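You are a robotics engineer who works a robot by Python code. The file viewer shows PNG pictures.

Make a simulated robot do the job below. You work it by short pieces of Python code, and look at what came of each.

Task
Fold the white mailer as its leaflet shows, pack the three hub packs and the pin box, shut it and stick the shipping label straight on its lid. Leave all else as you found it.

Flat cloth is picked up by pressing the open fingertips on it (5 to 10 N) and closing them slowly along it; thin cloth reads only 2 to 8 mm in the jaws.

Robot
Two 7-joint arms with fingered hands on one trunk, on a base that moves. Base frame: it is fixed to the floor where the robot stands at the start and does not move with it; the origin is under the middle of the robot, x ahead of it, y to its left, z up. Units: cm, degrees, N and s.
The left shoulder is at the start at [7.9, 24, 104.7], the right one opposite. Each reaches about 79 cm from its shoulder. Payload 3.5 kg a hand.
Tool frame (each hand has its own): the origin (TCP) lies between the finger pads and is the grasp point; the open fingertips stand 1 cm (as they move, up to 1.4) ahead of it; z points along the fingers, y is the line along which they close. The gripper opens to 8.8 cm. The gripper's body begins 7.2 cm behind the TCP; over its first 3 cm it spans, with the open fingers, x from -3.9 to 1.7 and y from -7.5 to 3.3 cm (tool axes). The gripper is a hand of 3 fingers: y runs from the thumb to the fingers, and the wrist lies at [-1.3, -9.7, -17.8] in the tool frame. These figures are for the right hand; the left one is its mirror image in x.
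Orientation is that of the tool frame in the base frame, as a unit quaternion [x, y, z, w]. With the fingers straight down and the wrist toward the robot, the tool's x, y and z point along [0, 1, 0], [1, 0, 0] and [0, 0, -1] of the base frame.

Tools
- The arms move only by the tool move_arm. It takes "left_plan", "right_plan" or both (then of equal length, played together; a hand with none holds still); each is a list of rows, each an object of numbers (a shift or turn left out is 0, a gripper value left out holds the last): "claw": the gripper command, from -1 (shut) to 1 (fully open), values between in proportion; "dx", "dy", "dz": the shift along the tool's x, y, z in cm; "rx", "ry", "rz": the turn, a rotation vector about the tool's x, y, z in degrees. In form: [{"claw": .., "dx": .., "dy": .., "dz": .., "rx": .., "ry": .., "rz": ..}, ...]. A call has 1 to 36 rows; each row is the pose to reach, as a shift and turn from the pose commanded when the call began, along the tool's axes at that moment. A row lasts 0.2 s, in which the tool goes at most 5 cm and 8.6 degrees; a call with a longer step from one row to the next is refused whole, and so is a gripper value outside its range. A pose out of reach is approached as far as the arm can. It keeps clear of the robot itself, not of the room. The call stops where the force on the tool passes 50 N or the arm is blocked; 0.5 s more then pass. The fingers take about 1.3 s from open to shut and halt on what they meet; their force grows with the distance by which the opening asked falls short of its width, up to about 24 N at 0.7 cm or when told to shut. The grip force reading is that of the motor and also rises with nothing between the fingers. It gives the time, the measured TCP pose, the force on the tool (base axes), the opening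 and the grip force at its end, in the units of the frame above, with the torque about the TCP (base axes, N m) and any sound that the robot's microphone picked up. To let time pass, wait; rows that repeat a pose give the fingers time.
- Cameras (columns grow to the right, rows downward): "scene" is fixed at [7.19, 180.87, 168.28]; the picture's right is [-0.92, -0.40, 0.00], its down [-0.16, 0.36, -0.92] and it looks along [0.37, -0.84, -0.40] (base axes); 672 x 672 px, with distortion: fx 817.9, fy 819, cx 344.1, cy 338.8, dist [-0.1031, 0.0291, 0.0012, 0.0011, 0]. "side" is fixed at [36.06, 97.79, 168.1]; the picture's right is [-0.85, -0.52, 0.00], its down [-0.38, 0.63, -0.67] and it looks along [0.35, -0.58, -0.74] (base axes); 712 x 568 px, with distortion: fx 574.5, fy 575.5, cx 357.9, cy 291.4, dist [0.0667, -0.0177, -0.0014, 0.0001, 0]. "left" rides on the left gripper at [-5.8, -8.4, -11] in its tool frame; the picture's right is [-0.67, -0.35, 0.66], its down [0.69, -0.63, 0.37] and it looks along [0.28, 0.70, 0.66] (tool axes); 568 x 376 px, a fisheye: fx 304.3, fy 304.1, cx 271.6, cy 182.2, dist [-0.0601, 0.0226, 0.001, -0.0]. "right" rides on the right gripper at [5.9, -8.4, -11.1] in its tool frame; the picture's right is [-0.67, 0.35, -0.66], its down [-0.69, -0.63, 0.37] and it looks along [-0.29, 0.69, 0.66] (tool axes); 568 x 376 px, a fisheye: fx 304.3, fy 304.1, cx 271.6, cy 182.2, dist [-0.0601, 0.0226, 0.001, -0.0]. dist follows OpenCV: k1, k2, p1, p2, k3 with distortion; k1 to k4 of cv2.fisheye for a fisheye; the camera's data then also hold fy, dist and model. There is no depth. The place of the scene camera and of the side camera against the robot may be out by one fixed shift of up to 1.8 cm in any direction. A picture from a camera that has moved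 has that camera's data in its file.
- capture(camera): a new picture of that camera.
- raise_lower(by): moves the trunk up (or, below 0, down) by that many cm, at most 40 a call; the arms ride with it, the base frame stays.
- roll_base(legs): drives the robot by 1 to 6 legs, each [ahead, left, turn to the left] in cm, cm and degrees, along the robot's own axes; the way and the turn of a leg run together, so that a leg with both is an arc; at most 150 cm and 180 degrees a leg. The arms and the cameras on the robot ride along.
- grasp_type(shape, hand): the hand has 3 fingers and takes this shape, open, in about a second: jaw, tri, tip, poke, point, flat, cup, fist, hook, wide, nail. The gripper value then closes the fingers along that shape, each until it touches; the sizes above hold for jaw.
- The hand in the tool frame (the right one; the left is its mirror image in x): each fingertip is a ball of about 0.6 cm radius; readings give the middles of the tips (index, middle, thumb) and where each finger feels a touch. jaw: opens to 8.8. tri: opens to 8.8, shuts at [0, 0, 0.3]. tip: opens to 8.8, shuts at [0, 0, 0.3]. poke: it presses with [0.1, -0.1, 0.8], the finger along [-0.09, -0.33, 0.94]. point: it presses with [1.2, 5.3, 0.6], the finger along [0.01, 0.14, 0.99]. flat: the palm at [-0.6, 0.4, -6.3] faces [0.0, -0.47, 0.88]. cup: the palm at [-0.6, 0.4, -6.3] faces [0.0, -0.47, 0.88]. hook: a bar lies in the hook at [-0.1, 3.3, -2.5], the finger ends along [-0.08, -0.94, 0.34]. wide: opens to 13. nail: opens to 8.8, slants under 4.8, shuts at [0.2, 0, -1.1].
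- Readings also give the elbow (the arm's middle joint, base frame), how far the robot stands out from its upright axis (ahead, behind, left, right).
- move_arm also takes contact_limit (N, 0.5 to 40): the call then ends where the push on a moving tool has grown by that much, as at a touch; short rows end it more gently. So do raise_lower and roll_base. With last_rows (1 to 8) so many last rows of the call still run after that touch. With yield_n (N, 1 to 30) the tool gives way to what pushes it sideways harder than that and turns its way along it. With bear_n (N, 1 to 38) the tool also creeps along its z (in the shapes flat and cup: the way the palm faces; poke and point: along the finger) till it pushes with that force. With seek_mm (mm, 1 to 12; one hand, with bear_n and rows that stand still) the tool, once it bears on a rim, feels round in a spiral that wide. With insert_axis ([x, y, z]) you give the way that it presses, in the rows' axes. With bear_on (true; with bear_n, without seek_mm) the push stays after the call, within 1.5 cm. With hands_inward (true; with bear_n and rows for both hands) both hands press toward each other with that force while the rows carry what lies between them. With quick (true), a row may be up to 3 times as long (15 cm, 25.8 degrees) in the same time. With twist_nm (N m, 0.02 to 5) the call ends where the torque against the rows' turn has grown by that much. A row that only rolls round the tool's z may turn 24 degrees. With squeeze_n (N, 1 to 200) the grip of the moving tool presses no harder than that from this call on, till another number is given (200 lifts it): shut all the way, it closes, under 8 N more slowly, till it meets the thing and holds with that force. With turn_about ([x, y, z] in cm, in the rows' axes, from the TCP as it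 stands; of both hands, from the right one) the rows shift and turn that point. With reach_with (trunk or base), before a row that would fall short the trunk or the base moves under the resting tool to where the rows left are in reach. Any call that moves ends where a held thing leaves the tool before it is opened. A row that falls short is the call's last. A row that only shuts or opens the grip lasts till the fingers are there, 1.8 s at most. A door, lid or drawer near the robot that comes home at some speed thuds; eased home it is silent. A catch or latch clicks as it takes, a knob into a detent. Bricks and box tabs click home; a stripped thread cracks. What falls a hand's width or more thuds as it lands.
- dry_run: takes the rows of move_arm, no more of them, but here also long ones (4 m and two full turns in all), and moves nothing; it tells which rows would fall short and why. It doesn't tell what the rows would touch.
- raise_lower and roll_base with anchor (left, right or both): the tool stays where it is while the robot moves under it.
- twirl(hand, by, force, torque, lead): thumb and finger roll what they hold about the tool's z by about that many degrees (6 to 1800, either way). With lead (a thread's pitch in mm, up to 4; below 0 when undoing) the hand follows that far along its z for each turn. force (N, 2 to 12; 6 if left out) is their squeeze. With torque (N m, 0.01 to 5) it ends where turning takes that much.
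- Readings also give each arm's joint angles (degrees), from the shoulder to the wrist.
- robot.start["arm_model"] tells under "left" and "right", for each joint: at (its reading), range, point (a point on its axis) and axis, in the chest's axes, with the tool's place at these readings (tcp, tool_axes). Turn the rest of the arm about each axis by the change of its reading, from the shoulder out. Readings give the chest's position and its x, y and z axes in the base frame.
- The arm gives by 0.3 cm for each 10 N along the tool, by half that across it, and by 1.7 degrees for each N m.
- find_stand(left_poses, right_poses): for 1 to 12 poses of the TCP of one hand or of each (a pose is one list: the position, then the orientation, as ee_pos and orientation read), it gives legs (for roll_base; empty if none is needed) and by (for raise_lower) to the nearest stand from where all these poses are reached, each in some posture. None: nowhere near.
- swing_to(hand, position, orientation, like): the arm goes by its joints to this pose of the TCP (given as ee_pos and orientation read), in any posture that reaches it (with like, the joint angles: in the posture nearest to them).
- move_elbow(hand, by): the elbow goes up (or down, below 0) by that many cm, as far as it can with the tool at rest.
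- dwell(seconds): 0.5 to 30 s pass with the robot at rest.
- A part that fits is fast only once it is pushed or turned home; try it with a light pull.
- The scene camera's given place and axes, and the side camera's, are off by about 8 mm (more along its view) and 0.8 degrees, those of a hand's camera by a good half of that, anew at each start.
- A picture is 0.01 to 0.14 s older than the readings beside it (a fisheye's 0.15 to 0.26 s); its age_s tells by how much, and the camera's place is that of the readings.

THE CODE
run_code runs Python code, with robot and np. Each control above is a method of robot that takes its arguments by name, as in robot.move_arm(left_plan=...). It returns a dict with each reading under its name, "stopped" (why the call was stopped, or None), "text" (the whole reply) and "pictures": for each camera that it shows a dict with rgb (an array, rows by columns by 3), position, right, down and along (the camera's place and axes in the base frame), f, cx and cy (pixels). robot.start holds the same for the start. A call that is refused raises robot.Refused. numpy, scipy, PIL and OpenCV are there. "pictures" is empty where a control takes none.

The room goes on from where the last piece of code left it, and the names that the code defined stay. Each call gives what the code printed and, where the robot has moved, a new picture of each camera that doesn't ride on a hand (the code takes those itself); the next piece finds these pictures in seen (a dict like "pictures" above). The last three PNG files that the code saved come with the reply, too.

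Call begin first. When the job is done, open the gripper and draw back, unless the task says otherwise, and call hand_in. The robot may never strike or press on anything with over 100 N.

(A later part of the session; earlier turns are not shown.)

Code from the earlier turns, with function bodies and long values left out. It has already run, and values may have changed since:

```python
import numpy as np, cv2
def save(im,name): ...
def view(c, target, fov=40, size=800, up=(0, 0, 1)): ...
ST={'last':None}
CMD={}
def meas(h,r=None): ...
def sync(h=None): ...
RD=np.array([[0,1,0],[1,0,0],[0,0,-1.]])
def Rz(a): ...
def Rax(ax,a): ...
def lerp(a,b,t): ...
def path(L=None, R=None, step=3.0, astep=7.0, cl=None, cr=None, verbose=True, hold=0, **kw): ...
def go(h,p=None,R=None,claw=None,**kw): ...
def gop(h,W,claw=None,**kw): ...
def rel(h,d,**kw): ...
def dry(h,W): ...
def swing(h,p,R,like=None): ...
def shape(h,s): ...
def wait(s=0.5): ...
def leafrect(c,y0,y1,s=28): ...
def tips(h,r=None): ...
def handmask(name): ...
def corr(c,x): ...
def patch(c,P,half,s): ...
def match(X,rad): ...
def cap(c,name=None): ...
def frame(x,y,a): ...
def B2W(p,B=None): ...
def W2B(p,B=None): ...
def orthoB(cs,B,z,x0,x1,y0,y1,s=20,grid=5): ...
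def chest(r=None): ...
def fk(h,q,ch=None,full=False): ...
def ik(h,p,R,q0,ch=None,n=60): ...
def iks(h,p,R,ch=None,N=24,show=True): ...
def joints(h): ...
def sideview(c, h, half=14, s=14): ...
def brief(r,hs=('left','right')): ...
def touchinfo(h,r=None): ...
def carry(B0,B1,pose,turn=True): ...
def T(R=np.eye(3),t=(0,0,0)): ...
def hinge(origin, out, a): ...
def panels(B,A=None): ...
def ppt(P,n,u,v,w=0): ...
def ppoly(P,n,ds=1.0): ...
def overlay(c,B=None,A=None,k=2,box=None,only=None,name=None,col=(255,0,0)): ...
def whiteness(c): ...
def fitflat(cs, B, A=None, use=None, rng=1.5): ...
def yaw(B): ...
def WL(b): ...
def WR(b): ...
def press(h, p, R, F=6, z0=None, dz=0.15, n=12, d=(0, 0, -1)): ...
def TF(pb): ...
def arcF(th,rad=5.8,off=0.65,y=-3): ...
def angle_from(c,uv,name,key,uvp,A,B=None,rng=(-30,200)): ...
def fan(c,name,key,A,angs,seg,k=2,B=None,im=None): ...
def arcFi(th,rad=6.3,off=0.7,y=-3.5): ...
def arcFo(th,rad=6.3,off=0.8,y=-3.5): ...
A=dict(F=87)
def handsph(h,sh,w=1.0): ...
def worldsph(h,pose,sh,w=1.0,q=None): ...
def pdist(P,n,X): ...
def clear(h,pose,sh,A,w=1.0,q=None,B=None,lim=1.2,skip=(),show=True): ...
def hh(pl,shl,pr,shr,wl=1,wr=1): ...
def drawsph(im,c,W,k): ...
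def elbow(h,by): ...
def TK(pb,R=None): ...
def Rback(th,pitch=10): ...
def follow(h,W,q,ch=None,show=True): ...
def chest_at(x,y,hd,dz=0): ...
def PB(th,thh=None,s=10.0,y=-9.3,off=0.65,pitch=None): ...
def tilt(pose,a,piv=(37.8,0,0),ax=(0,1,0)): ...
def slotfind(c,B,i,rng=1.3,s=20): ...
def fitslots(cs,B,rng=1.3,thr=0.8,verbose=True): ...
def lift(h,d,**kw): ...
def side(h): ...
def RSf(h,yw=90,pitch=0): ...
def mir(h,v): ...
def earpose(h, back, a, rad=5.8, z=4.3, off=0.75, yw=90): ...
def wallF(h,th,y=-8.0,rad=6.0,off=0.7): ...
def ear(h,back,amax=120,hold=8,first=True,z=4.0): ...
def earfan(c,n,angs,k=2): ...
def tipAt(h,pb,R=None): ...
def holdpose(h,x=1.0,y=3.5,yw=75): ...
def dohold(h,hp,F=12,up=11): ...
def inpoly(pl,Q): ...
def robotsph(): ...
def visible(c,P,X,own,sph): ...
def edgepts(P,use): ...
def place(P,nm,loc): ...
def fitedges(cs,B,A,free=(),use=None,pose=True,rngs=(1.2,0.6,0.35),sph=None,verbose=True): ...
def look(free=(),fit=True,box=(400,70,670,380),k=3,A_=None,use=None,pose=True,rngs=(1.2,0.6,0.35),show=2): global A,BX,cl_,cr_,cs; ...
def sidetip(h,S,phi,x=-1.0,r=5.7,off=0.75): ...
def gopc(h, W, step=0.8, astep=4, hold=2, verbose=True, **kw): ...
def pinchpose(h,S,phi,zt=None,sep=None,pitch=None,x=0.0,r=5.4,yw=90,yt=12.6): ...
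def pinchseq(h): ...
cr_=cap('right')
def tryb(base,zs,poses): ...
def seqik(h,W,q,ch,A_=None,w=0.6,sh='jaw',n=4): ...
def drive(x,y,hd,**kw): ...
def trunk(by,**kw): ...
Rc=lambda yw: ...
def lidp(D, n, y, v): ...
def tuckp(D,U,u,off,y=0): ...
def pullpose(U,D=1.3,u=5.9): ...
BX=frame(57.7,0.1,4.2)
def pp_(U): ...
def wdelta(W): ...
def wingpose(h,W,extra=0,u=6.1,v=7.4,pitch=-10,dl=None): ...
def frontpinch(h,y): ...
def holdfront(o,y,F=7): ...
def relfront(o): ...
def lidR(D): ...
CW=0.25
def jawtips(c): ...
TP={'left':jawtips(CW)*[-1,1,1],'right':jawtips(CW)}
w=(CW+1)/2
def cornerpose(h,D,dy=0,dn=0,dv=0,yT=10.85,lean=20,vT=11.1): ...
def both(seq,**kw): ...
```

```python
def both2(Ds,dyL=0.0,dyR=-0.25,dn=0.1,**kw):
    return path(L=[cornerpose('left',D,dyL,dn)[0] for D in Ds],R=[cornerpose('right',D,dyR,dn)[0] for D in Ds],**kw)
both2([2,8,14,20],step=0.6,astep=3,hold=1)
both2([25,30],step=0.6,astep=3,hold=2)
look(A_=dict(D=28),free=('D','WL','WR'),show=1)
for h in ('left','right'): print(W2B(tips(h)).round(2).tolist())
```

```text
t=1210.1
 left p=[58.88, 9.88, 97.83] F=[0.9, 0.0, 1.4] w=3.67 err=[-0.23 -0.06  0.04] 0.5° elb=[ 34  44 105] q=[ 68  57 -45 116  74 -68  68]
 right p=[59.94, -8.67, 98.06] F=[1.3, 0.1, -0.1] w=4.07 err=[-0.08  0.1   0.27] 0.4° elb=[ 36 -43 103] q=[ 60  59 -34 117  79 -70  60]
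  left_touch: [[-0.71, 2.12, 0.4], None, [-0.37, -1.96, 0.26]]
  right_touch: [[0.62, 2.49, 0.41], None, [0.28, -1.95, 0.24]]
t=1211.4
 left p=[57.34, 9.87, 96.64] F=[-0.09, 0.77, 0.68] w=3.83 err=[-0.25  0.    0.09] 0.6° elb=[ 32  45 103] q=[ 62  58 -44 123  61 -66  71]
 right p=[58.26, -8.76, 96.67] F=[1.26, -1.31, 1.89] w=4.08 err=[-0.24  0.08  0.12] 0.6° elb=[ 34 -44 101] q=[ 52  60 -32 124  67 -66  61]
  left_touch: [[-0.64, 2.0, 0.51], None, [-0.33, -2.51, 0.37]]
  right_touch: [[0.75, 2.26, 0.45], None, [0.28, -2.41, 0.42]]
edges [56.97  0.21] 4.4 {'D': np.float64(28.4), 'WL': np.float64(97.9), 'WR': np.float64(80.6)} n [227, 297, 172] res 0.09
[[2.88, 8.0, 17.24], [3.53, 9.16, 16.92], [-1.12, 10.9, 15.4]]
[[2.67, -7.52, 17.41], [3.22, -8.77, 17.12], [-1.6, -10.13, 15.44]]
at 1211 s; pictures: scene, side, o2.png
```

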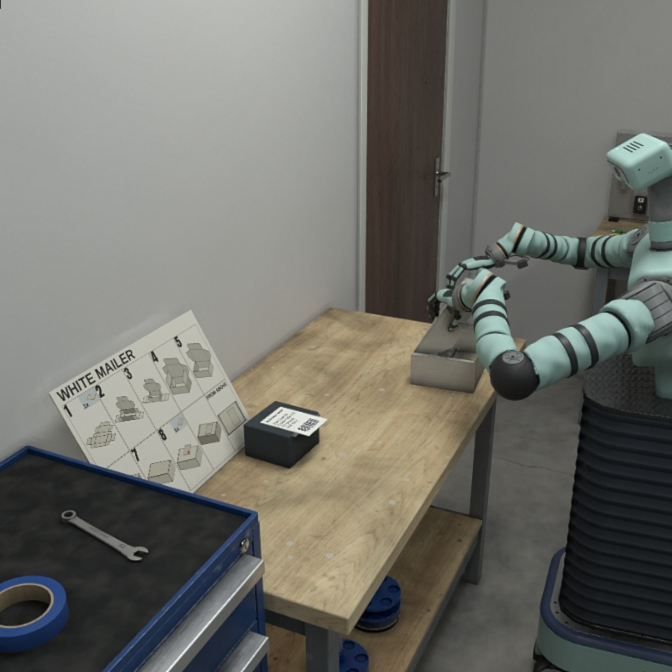

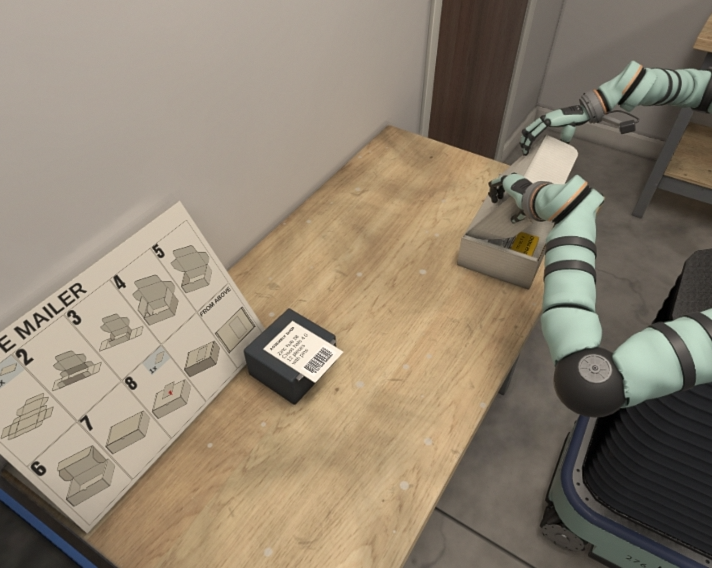

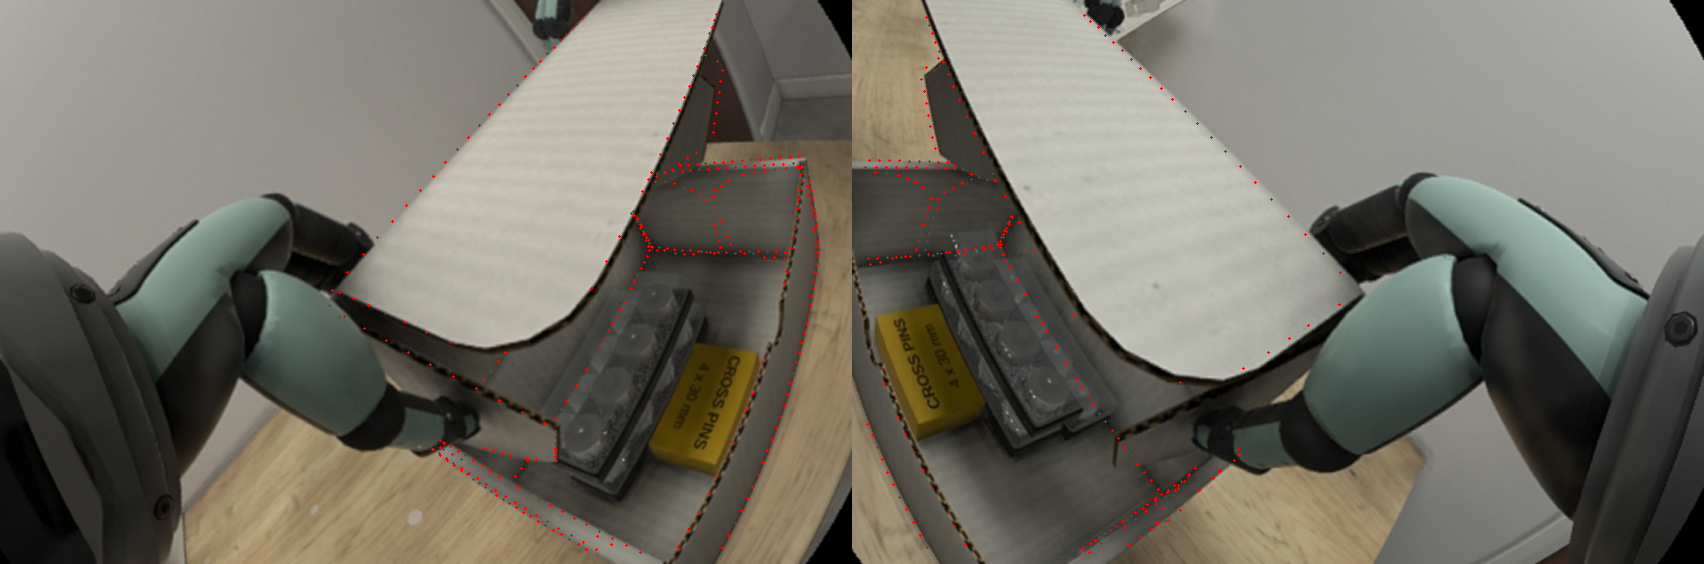

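```python
for h in ('left','right'):
    TP[h]=np.array(ST['last'][h+'_fingertips']); print(TP[h],ST['last'][h+'_finger_force'])
both2([32,36,42],dyL=0.3,dyR=0.3,dn=0.0,step=0.6,astep=3,hold=1)
for h in ('left','right'): print(ST['last'][h+'_fingertips'],W2B(tips(h)).round(2).tolist())
both2([48,54],dyL=0.4,dyR=0.4,dn=0.0,step=0.6,astep=3,hold=2)
look(A_=dict(D=52,WL=91,WR=91),free=('D','U'),show=2,box=(380,40,700,330))
for h in ('left','right'): print(W2B(tips(h)).round(2).tolist())
```

```text
[[-0.49  2.4   0.33]
 [ 0.87  2.29  0.4 ]
 [ 0.07 -2.84  0.16]] 0.7
[[ 0.44  2.63  0.27]
 [-0.95  2.49  0.29]
 [-0.07 -2.72  0.18]] 0.6
t=1213.2
 left p=[55.41, 10.11, 95.14] F=[1.4, 1.2, 1.1] w=3.83 err=[-0.27  0.03 -0.14] 0.6° elb=[ 30  46 100] q=[ 53  56 -42 131  44 -67  76]
 right p=[56.82, -9.96, 95.39] F=[-0.7, -0.4, 0.9] w=4.12 err=[-0.18 -0.14  0.24] 0.3° elb=[ 30 -46  98] q=[ 42  60 -29 129  54 -58  57]
  left_touch: [[-0.66, 2.02, 0.47], None, [-0.27, -2.45, 0.4]]
  right_touch: [[0.68, 2.27, 0.5], None, [0.54, -2.59, 0.39]]
[[-0.5, 2.5, 0.32], [0.87, 2.29, 0.4], [0.12, -2.71, 0.32]] [[0.97, 8.4, 16.07], [1.56, 9.63, 15.79], [-2.67, 11.15, 13.48]]
[[0.52, 2.71, 0.44], [-0.92, 2.62, 0.43], [0.0, -2.9, 0.22]] [[1.04, -8.4, 16.32], [1.72, -9.67, 16.17], [-3.06, -11.28, 13.74]]
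t=1214.5
 left p=[54.23, 10.22, 93.25] F=[0.09, 1.19, 1.63] w=3.84 err=[-0.25  0.13 -0.12] 0.3° elb=[27 46 96] q=[ 44  54 -43 134  25 -64  75]
 right p=[55.58, -10.09, 93.44] F=[0.7, -1.38, 1.49] w=4.12 err=[-0.27 -0.09  0.24] 0.3° elb=[ 27 -46  95] q=[ 32  56 -27 132  37 -51  53]
  left_touch: [[-0.69, 2.12, 0.49], None, [-0.45, -2.47, 0.35]]
  right_touch: [[0.74, 2.32, 0.49], None, [0.52, -2.58, 0.33]]
edges [56.58  0.2 ] 4.84 {'D': np.float64(51.0), 'U': np.float64(71.2)} n [271, 289, 212] res 0.11
[[0.1, 8.59, 14.43], [0.73, 9.81, 14.24], [-3.21, 11.43, 11.31]]
[[-0.15, -8.46, 14.81], [0.63, -9.72, 14.61], [-3.74, -11.32, 11.49]]
at 1215 s; pictures: scene, side, o2.png, o.png
```

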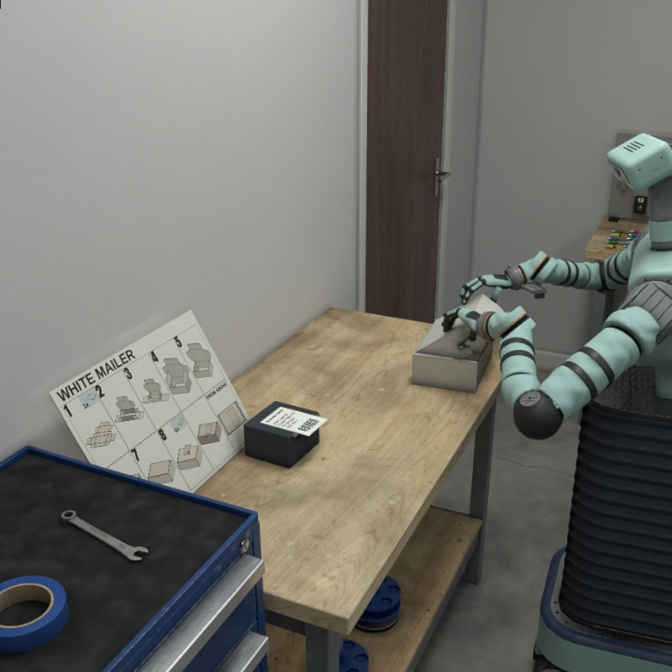

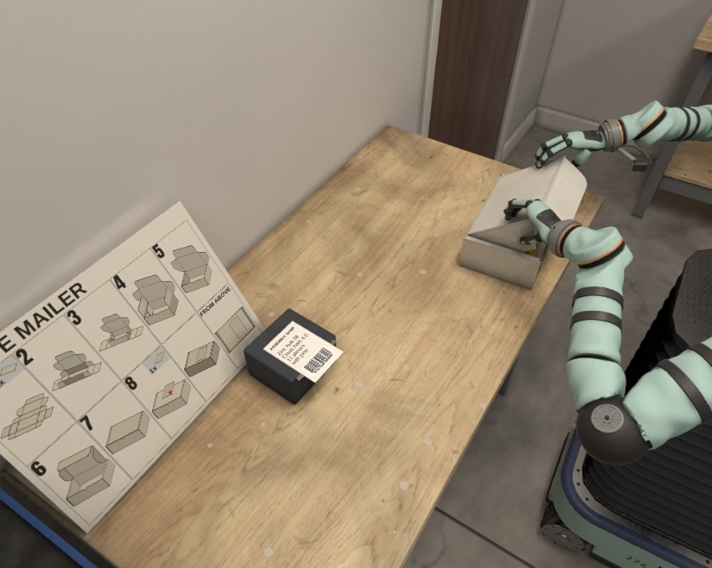

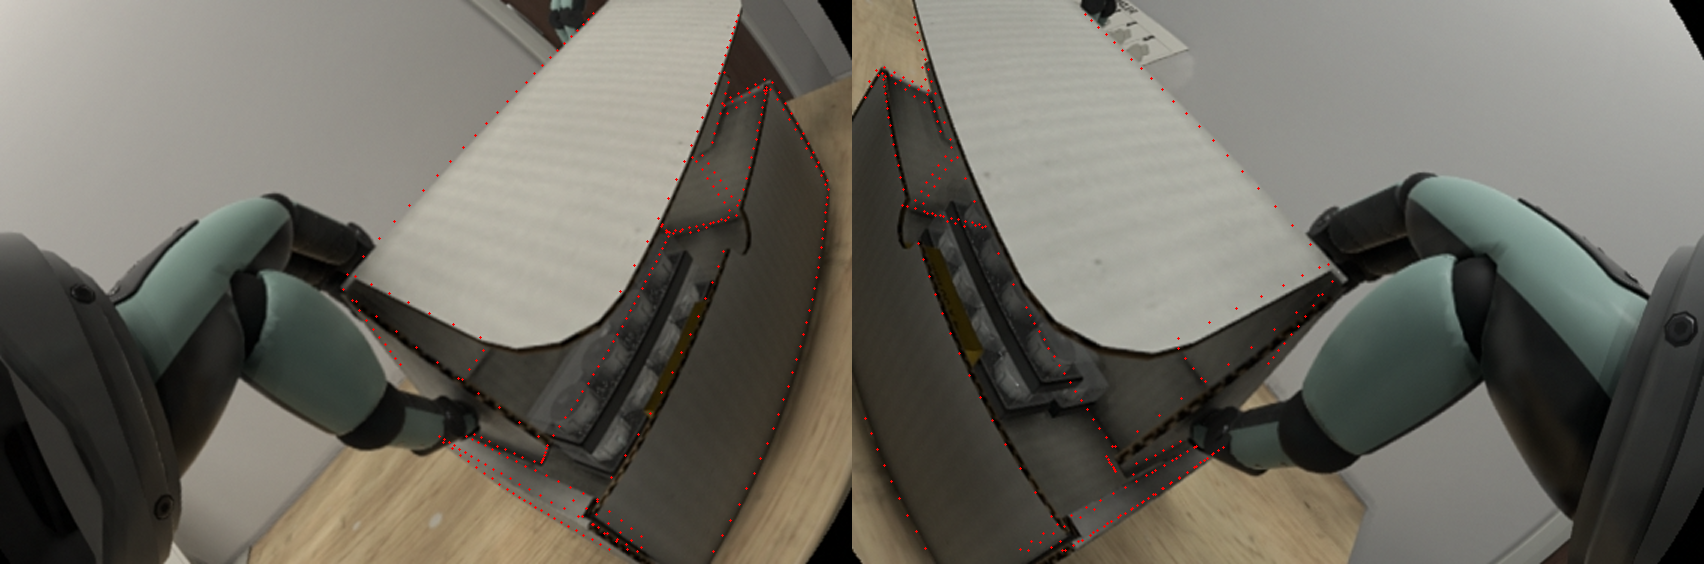

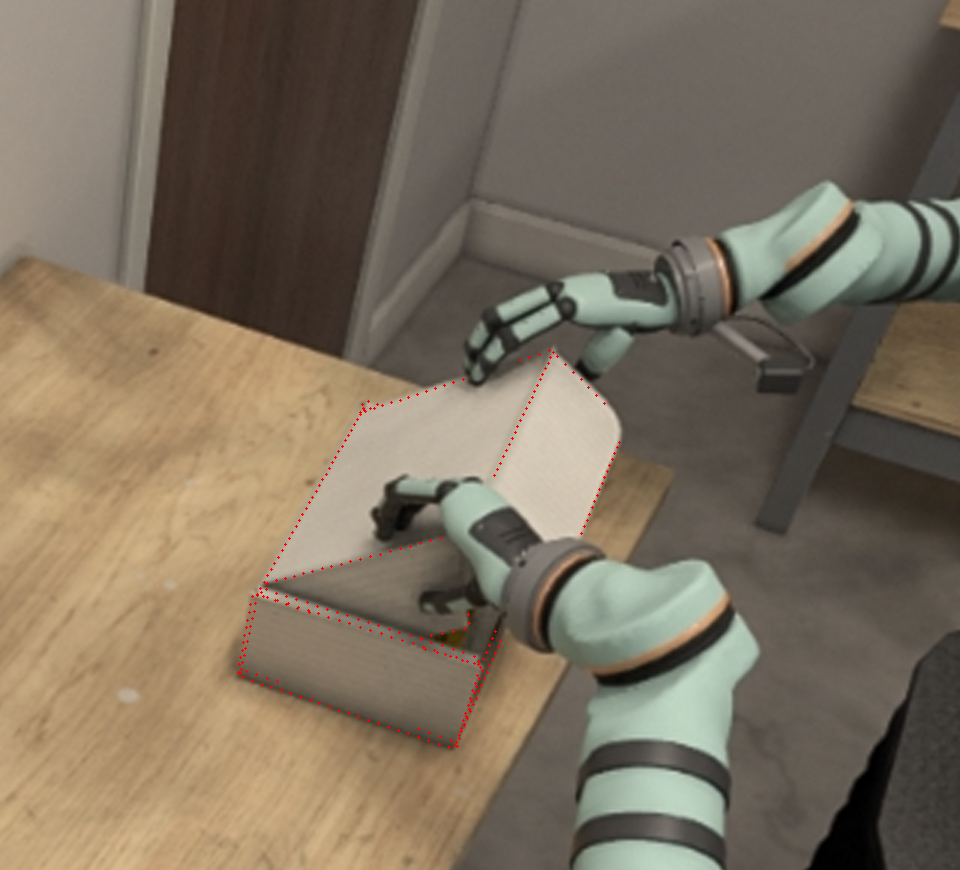

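```python
Dn=52.5
path(L=[cornerpose('left',Dn,1.3,0.0)[0],cornerpose('left',Dn,2.0,1.5)[0],cornerpose('left',Dn,4,4.5)[0],cornerpose('left',Dn,8,8)[0]],
     R=[cornerpose('right',Dn,1.3,0.0)[0],cornerpose('right',Dn,2.0,1.5)[0],cornerpose('right',Dn,4,4.5)[0],cornerpose('right',Dn,8,8)[0]],step=0.8,hold=2)
print(W2B(meas('left')[0]),W2B(meas('right')[0]))
look(A_=dict(D=44,WL=88,WR=88),free=('D','U'),show=2,box=(380,40,700,330),rngs=(2,1.2,0.6,0.35))
```

```text
STOPPED: stopped in row 4 (right hand): the held thing left the tool; the commanded pose is now the measured one
t=1215.6 STOP=stopped in row 4 (right hand): the held thing left the tool; the commanded pose is now the measured one
 left p=[53.8, 11.15, 93.57] F=[0.5, -0.2, 0.6] w=5.45 err=[0. 0. 0.] 0.0° elb=[27 47 97] q=[ 44  56 -42 135  28 -64  75]
 right p=[55.52, -10.99, 93.66] F=[1.5, -0.4, 0.9] w=5.52 err=[0. 0. 0.] 0.0° elb=[ 27 -46  95] q=[ 31  58 -26 133  39 -50  53]
  right_touch: [[0.75, 3.12, 0.53], None, None]
[-1.84689866 11.14606136 13.52      ] [ -1.99986517 -11.06012249  13.61      ]
edges [56.64  0.15] 4.69 {'D': np.float64(47.1), 'U': np.float64(72.5)} n [275, 306, 233] res 0.12
at 1216 s; pictures: scene, side, o2.png, o.png
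```

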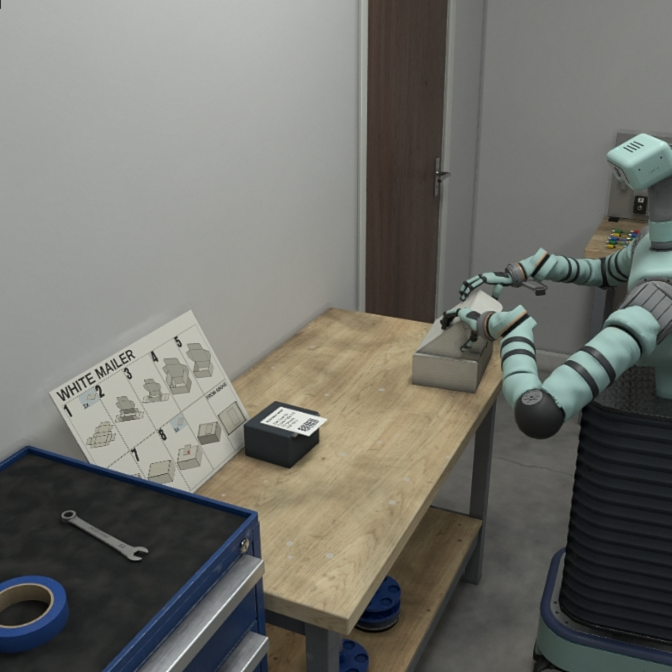

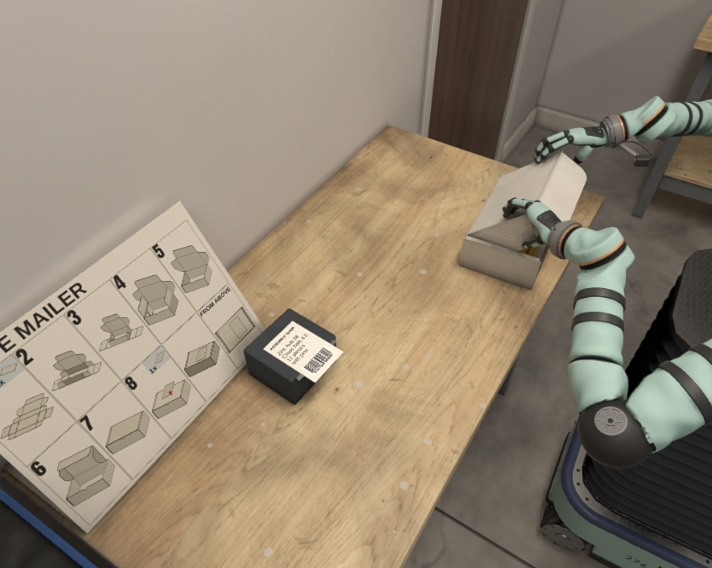

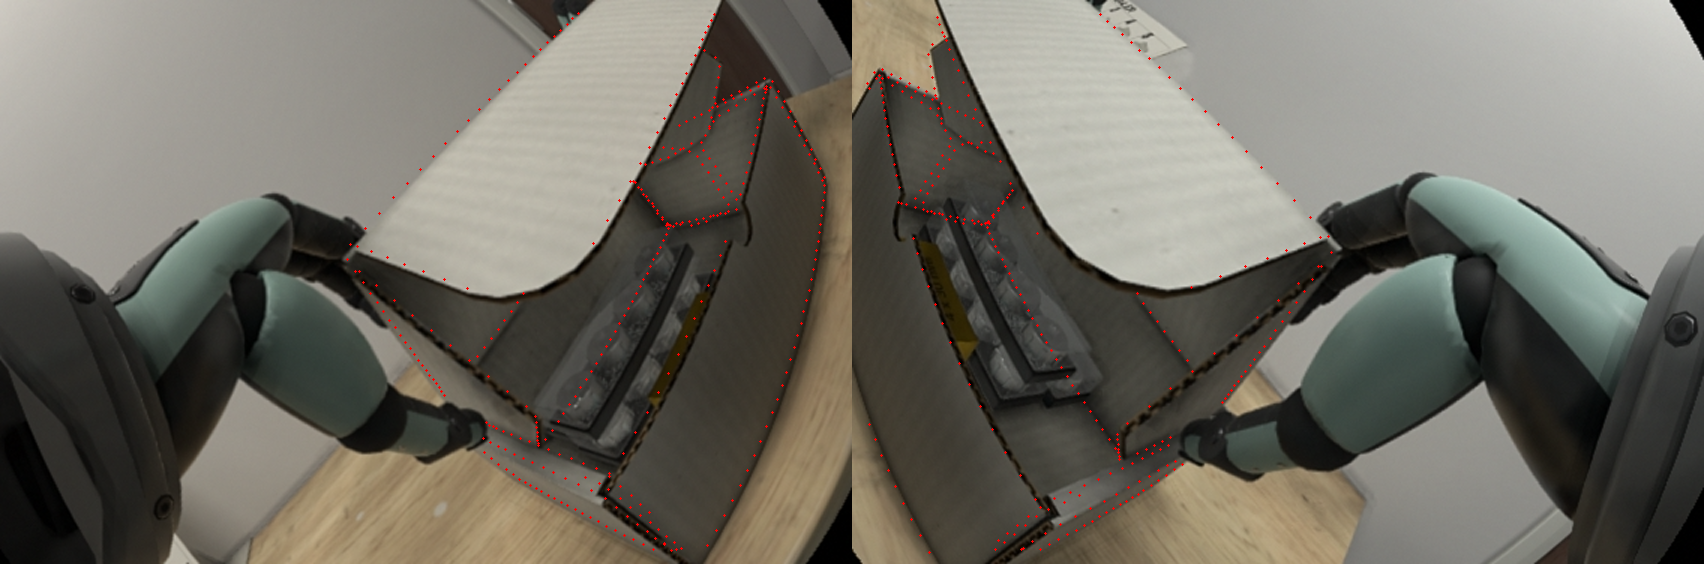

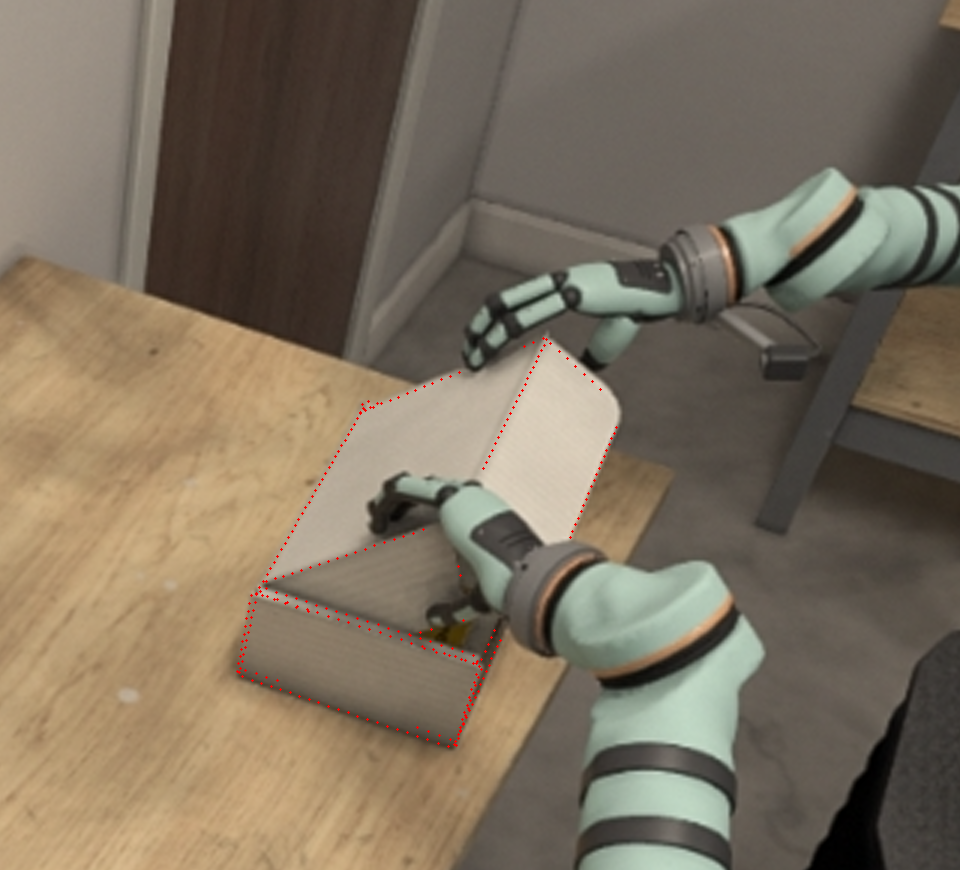

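```python
TS=np.array([[-0.5,0.55,0.3],[0.9,0.55,0.3],[0,-0.65,0.3]])
def lidpress(D,dn=0,y=3.5,v=12.0):
    Rb=Rax([0,1,0],8)@Rz(-78)@RD; Rl=lidR(D).T@Rb; tp=TS@Rl.T; i=tp[:,0].argmin()
    c=np.array([0.70+dn,y,v])-tp[i]
    return (B2W(lidp(D,*c)),BX[1]@Rb)
h='left'; Dn=48.6
Wl=[cornerpose('left',Dn,2.5,2.5)[0],cornerpose('left',Dn,5,6.5)[0],(B2W([-1,9,23]),lidpress(Dn)[1]),lidpress(Dn,2.5),lidpress(Dn,0)]
q=seqik(h,[CMD[h]]+Wl,joints(h),chest(),dict(A,D=Dn-1.5),w=0.1)
for D in (55,66,80,91): q=seqik(h,[lidpress(D)],q,chest(),dict(A,D=D-1.5,U=100),w=0)
print(hh(lidpress(Dn),'jaw',meas('right'),'jaw',0,0.6))
Rt=RSf('right',45,-15)
def tuckpose(D,U,u,y=0.5,extra=0): return tipAt('right',tuckp(D,U,u,0.70+extra,y),Rt)
q=seqik('right',[CMD['right'],cornerpose('right',Dn,5,5)[0],(B2W([-20,-12,14]),Rt),tuckpose(52,71,6.2,extra=2)],joints('right'),chest(),sh='flat')
for D,U,u in [(52,71,6.2),(52,90,6.2),(52,107,6.2),(60,107,5.4),(66,107,4.6)]:
    A_=dict(A,D=D-1.5,U=U); tpz=tuckpose(D,U,u)
    q=seqik('right',[tpz],q,chest(),A_,sh='flat'); print('     ',clear('right',tpz,'flat',A_,q=q,show=False),hh(lidpress(D),'jaw',tpz,'flat',0))
```

```text
[53.8 11.2 93.6] [ 43.  55. -40. 135.  28. -63.  73.] e 0.0 mg 9 elb [27. 46. 96.] hand -0.7 D arm 11.9 U
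[56.1 12.3 96.1] [ 47.  55. -35. 131.  41. -65.  68.] e 0.0 mg 13 elb [28. 46. 98.] hand 1.2 WL arm 13.1 U
[58.5 15.  99.1] [ 49.  60. -31. 127.  50. -61.  62.] e 0.0 mg 17 elb [ 28.  47. 100.] hand 5.5 WL arm 15.5 D
[ 54.9   9.  103. ] [ 87.  52. -49.  93. 133. -92.  14.] e 0.0 mg 31 elb [ 38.  40. 111.] hand 4.8 D arm 20.0 D
[57.4  4.4 98.6] [ 82.  39. -45.  85. 122. -94.  14.] e 0.0 mg 42 elb [ 40.  35. 107.] hand 2.6 D arm 14.0 D
[55.8  4.2 96.7] [ 78.  39. -44.  90. 119. -93.  16.] e 0.0 mg 45 elb [ 40.  35. 105.] hand 0.1 D arm 12.4 D
[54.9  4.2 95.7] [ 77.  39. -44.  93. 117. -92.  17.] e 0.0 mg 47 elb [ 39.  36. 104.] hand 0.1 D arm 12.8 D
[53.6  4.1 93.8] [ 74.  40. -45.  96. 115. -90.  17.] e 0.0 mg 48 elb [ 39.  36. 103.] hand 0.1 D arm 13.4 D
[52.6  4.  91. ] [ 71.  40. -46.  99. 111. -87.  16.] e 0.0 mg 45 elb [ 38.  37. 101.] hand 0.0 D arm 14.3 D
[51.   3.5 88.9] [ 68.  40. -48. 102. 107. -84.  17.] e 0.0 mg 42 elb [ 37.  37. 100.] hand 0.0 D arm 14.1 SL
(9.8, 'm1', 'i2')
[ 55.5 -11.   93.7] [ 31.  58. -25. 132.  40. -50.  52.] e 0.0 mg 12 elb [ 27. -46.  95.] hand 0.8 U arm 11.8 U
[ 59.7 -14.3  97.9] [ 41.  67. -25. 124.  58. -46.  46.] e 0.0 mg 20 elb [ 29. -48. 101.] hand 5.9 D arm 15.4 D
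[ 37.7 -13.4  94. ] [  6.  92.   0. 142.  69. -48.  52.] e 19.7 mg 2 elb [ 18. -53. 111.] hand 4.5 U arm 23.4 U
[39.8 -5.9 92.3] [ 35.  49. -29. 142.  69. -95.  63.] e 11.5 mg 2 elb [ 29. -43.  92.] hand 1.5 U arm 12.5 U
[40.9 -5.8 90.6] [ 32.  46. -29. 142.  66. -93.  57.] e 8.2 mg 2 elb [ 28. -42.  91.] hand -0.0 U arm 12.2 U
      {'U:m2': -0.0} (7.9, 'i2', 'm2')
[42.1 -5.7 88.9] [ 30.  44. -29. 142.  63. -90.  52.] e 4.6 mg 2 elb [ 27. -41.  89.] hand -0.1 U arm 13.8 U
      {'U:m2': -0.1} (7.3, 'i2', 'm2')
[43.6 -5.6 87.8] [ 30.  43. -30. 142.  62. -87.  48.] e 0.9 mg 2 elb [ 27. -41.  89.] hand -0.1 U arm 14.9 D
      {'U:m2': -0.1} (6.6, 'i2', 'm2')
[43.4 -5.6 86.5] [ 28.  42. -31. 142.  59. -84.  45.] e 0.2 mg 2 elb [ 25. -41.  88.] hand -0.1 U arm 14.4 D
      {'U:m2': -0.1} (6.0, 'i2', 'm2')
[43.3 -5.6 85.8] [ 26.  42. -31. 142.  58. -83.  44.] e 0.0 mg 2 elb [ 25. -41.  88.] hand -0.1 U arm 14.1 D
      {'F:m2': 1.1, 'U:m2': -0.1} (5.4, 'i2', 'm2')
at 1216 s; pictures: none, as the robot has not moved
```

```python
TSR=TS*[-1,1,1]
def tuckpose(D,U,u,y=-0.3,extra=0):
    Rb=Rax([0,1,0],-12)@Rz(72)@RD; a=np.radians(D+U); nrm=np.array([np.cos(a),0,np.sin(a)])
    tp=TSR@Rb.T; i=(tp@nrm).argmin()
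    return (B2W(tuckp(D,U,u,0.70+extra,y)-tp[i]),BX[1]@Rb)
def lidpress(D,dn=0,y=2.8,v=11.5):
    Rb=Rax([0,1,0],8)@Rz(-78)@RD; Rl=lidR(D).T@Rb; tp=TS@Rl.T; i=tp[:,0].argmin()
    c=np.array([0.70+dn,y,v])-tp[i]
    return (B2W(lidp(D,*c)),BX[1]@Rb)
Rt=tuckpose(52,71,6)[1]
q=seqik('right',[CMD['right'],cornerpose('right',Dn,5,5)[0],(B2W([-5,-17,21]),Rt),(B2W([-13,-8,20]),Rt),tuckpose(52,71,6.2,extra=1.5)],joints('right'),chest(),w=0)
for D,U,u in [(52,71,6.2),(52,90,6.2),(52,107,6.2),(60,107,5.4),(66,107,4.6)]:
    A_=dict(A,D=D-1.5,U=U); tpz=tuckpose(D,U,u)
    q=seqik('right',[tpz],q,chest(),A_,w=0); print('     ',clear('right',tpz,'jaw',A_,0,q=q,show=False),hh(lidpress(D),'jaw',tpz,'jaw',0,0))
```

```text
[ 55.5 -11.   93.7] [ 31.  58. -25. 132.  40. -50.  52.] e 0.0 mg 12 elb [ 27. -46.  95.] hand -0.8 D arm 11.8 U
[ 59.7 -14.3  97.9] [ 41.  67. -25. 124.  58. -46.  46.] e 0.0 mg 20 elb [ 29. -48. 101.] hand 4.4 D arm 15.4 D
[ 53.  -17.2 101. ] [ 66.  82. -38. 119. 123. -70.  -6.] e 0.0 mg 25 elb [ 30. -49. 112.] hand 5.9 D arm 22.3 D
[ 44.3  -8.9 100. ] [ 73.  75. -43. 139. 105. -70.  25.] e 0.0 mg 5 elb [ 34. -47. 112.] hand 5.3 U arm 20.9 U
[45.1 -1.3 95.8] [ 77.  57. -55. 134.  88. -75.  38.] e 0.0 mg 10 elb [ 40. -40. 108.] hand 1.0 U arm 15.4 U
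[45.9 -1.3 94.5] [ 76.  56. -56. 132.  86. -74.  36.] e 0.0 mg 12 elb [ 40. -40. 107.] hand -0.0 U arm 14.3 U
      {'U:i2': 0.4, 'U:m2': -0.0, 'U:t2': 0.4} (7.4, 'i2', 'm1')
[47.1 -1.2 92.8] [ 74.  55. -57. 129.  84. -72.  33.] e 0.0 mg 15 elb [ 39. -40. 106.] hand -0.1 U arm 12.4 U
      {'U:i2': 0.8, 'U:m2': -0.1, 'U:t2': 0.7} (6.1, 'i2', 'm1')
[48.6 -1.1 91.8] [ 73.  54. -57. 126.  83. -70.  29.] e 0.0 mg 18 elb [ 39. -39. 105.] hand -0.1 U arm 10.6 D
      {'U:i2': 1.0, 'U:m1': 0.7, 'U:m2': -0.1, 'U:t2': 0.9} (4.7, 'i2', 'm1')
[48.4 -1.1 90.5] [ 71.  54. -58. 126.  81. -69.  29.] e 0.0 mg 18 elb [ 39. -39. 104.] hand -0.1 U arm 10.4 D
      {'D:m1': 1.1, 'U:i2': 1.1, 'U:m1': 0.3, 'U:m2': -0.1, 'U:t2': 1.0} (3.9, 'i2', 'm1')
[48.3 -1.1 89.7] [ 70.  53. -58. 126.  79. -69.  29.] e 0.0 mg 18 elb [ 39. -39. 104.] hand -0.1 U arm 10.5 D
      {'F:m2': 1.1, 'F:t2': 1.0, 'D:m1': 0.4, 'D:m2': 0.8, 'U:i2': 1.2, 'U:m1': -0.1, 'U:m2': -0.1, 'U:t2': 1.1} (3.3, 'i2', 'm1')
at 1216 s; pictures: none, as the robot has not moved
```

```python
def tuckpose(D,U,u,y=-0.3,extra=0):
    Rb=Rax([0,1,0],-16)@Rz(84)@RD; a=np.radians(D+U); nrm=np.array([np.cos(a),0,np.sin(a)])
    tp=TSR@Rb.T; i=(tp@nrm).argmin()
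    return (B2W(tuckp(D,U,u,0.70+extra,y)-tp[i]),BX[1]@Rb)
def gsafe(h,W,**kw):
    for k in range(3):
        r=gop(h,W,**kw)
        if not r['stopped'] or 'left the tool' not in r['stopped']: break
    return r
gsafe('left',[cornerpose('left',Dn,2.5,2.5)[0],cornerpose('left',Dn,5,6.5)[0]],step=1.2,verbose=False)
gop('left',[(B2W([-1,9,23]),lidpress(Dn)[1])],claw=-1,squeeze_n=4,verbose=False,hold=2)
gop('left',[lidpress(Dn,2.0)],verbose=False,hold=3); sync('left')
gop('left',[lidpress(Dn,0),lidpress(52)],step=0.5,hold=2)
gsafe('right',[cornerpose('right',Dn,2.5,2.0)[0],cornerpose('right',Dn,5,5.5)[0]],step=1.2,verbose=False)
Rt=tuckpose(52,71,6)[1]
gop('right',[(B2W([-5,-17,21]),Rt)],claw=-1,squeeze_n=4,verbose=False,hold=2)
gop('right',[(B2W([-11.5,-9,19]),Rt),tuckpose(52,71,6.0,extra=1.3)],step=1.5,hold=3); sync('right')
look(A_=dict(D=50.5),free=('D','U'),show=2,box=(380,40,700,330))
for h in ('left','right'): print(W2B(tips(h)).round(2).tolist())
```

```text
t=1223.5
 left p=[55.8, 3.54, 96.09] F=[1.98, -0.08, 1.18] w=0.0 err=[0.06 0.01 0.19] 0.3° elb=[ 40  36 110] q=[ 87  45 -60  92 123 -78  10]
t=1232.8
 right p=[45.43, -1.41, 95.44] F=[0.23, -0.05, -0.1] w=0.01 err=[-0.01  0.12 -0.22] 0.2° elb=[ 39 -40 108] q=[ 77  57 -54 132  93 -73  22]
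edges [56.79  0.18] 4.57 {'D': np.float64(50.4), 'U': np.float64(70.4)} n [133, 191, 115] res 0.07
[[-1.18, 3.16, 15.74], [0.24, 3.59, 15.6], [-0.82, 3.93, 15.83]]
[[-11.8, -0.45, 14.93], [-10.49, -0.71, 15.39], [-11.45, -1.37, 15.25]]
at 1233 s; pictures: scene, side, o2.png, o.png
```

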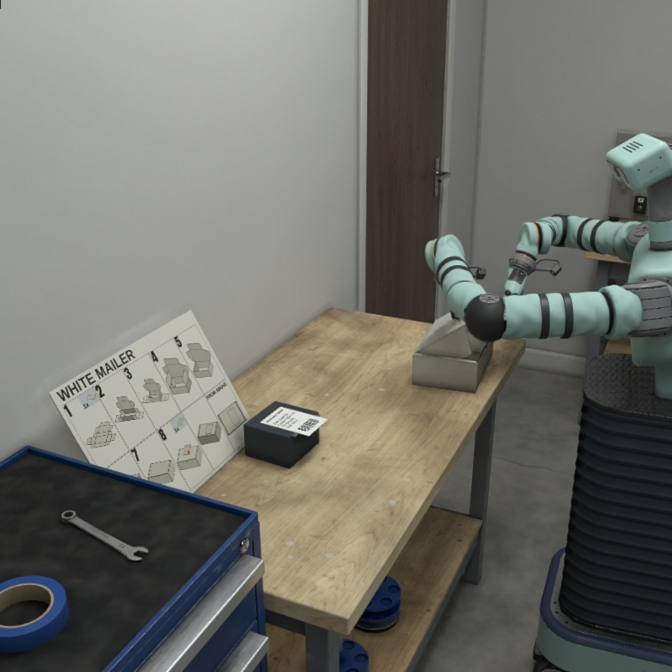

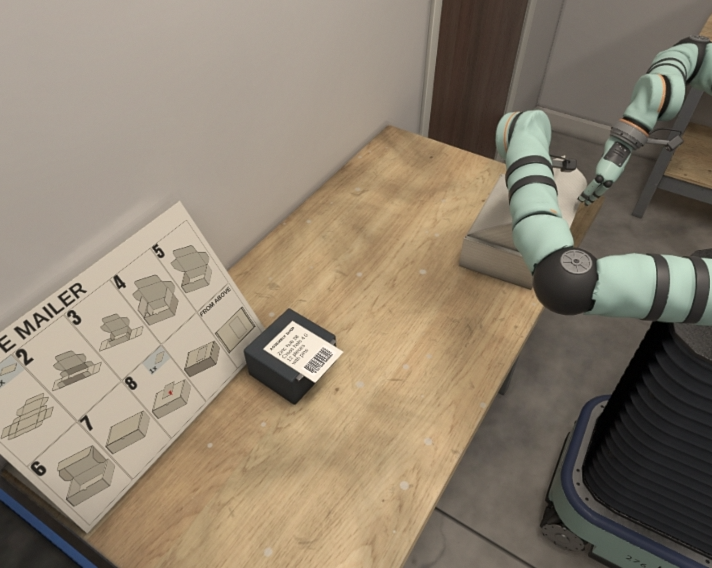

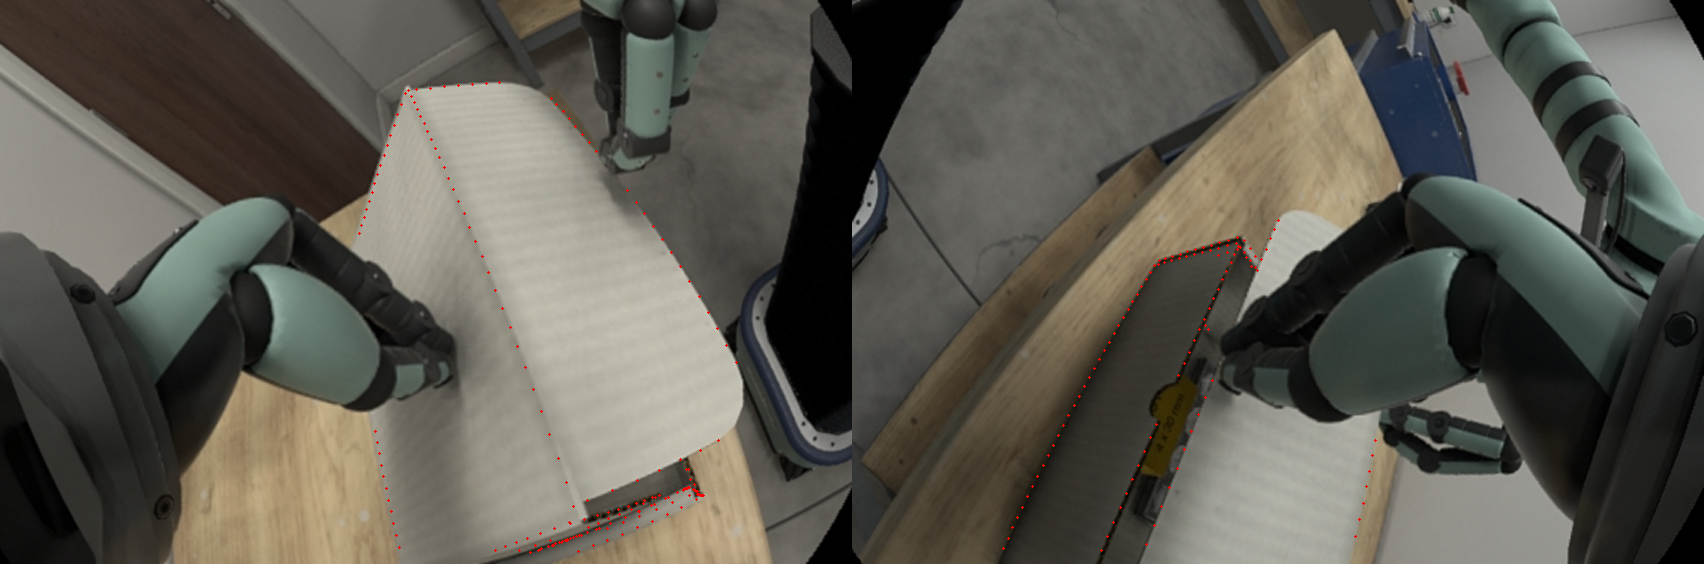

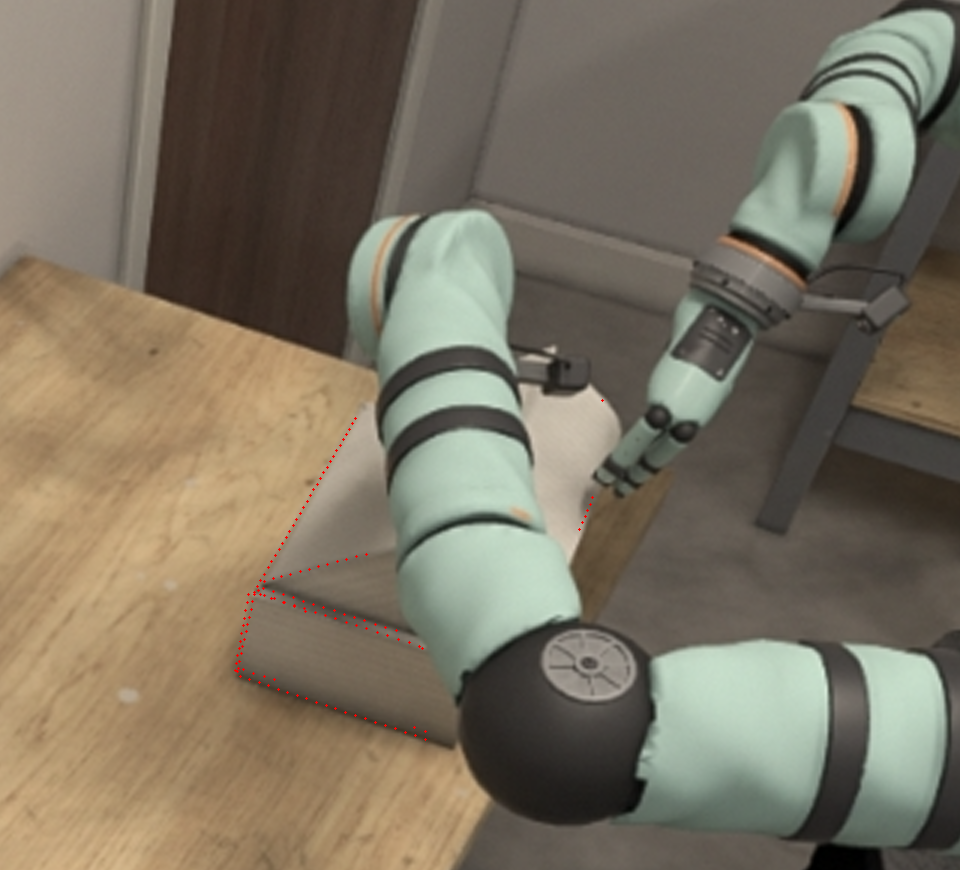

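```python
r=gop('right',[tuckpose(52,U,6.0) for U in (71,80,90,98)],step=0.5,hold=1)
r=path(L=[lidpress(D) for D in (54,56.5)],R=[tuckpose(54,103,5.9),tuckpose(56.5,106,5.7)],step=0.4,hold=2)
look(A_=dict(D=55,U=105),free=('D','U'),show=1)
for h in ('left','right'): print(W2B(tips(h)).round(2).tolist())
P=panels(BX,A); print('tuck tip',W2B(ppt(P,'U',7.3,0)),'wall top',W2B(ppt(P,'F',7.8,3)),'hinge',W2B(ppt(P,'D',0,0)))
save(view(cr_,B2W([-7.5,0,8.5]),50,900)['rgb'],'a.png')
```

```text
t=1235.2
 right p=[48.34, -1.23, 92.51] F=[-2.3, 0.5, 0.1] w=0.01 err=[0.25 0.04 0.11] 0.2° elb=[ 39 -39 106] q=[ 73  55 -56 126  90 -70  15]
  right_touch: [None, [-1.0, -0.33, 0.71], None]
t=1236.7
 left p=[55.06, 3.37, 95.27] F=[1.52, 0.34, 1.93] w=0.0 err=[-0.26 -0.15  0.07] 0.2° elb=[ 40  37 109] q=[ 86  45 -60  93 121 -77  10]
 right p=[48.7, -1.25, 91.18] F=[-3.21, -0.01, 0.75] w=0.01 err=[ 0.07 -0.03  0.11] 0.4° elb=[ 39 -39 105] q=[ 71  54 -56 125  88 -69  13]
  right_touch: [None, [-1.14, -0.16, 0.61], None]
edges [56.61  0.18] 4.81 {'D': np.float64(55.3), 'U': np.float64(105.2)} n [119, 223, 113] res 0.09
[[-1.72, 3.02, 14.92], [-0.31, 3.45, 14.78], [-1.37, 3.79, 15.01]]
[[-8.36, -0.52, 10.67], [-7.16, -0.88, 11.21], [-8.02, -1.45, 11.0]]
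tuck tip [-7.26939549e+00 -2.45815679e-16  9.20407364e+00] wall top [-7.60470739 -3.          7.93941788] hinge [ 7.49503449e+00 -2.05222228e-16  7.96731685e+00]
at 1237 s; pictures: scene, side, o2.png, a.png
```

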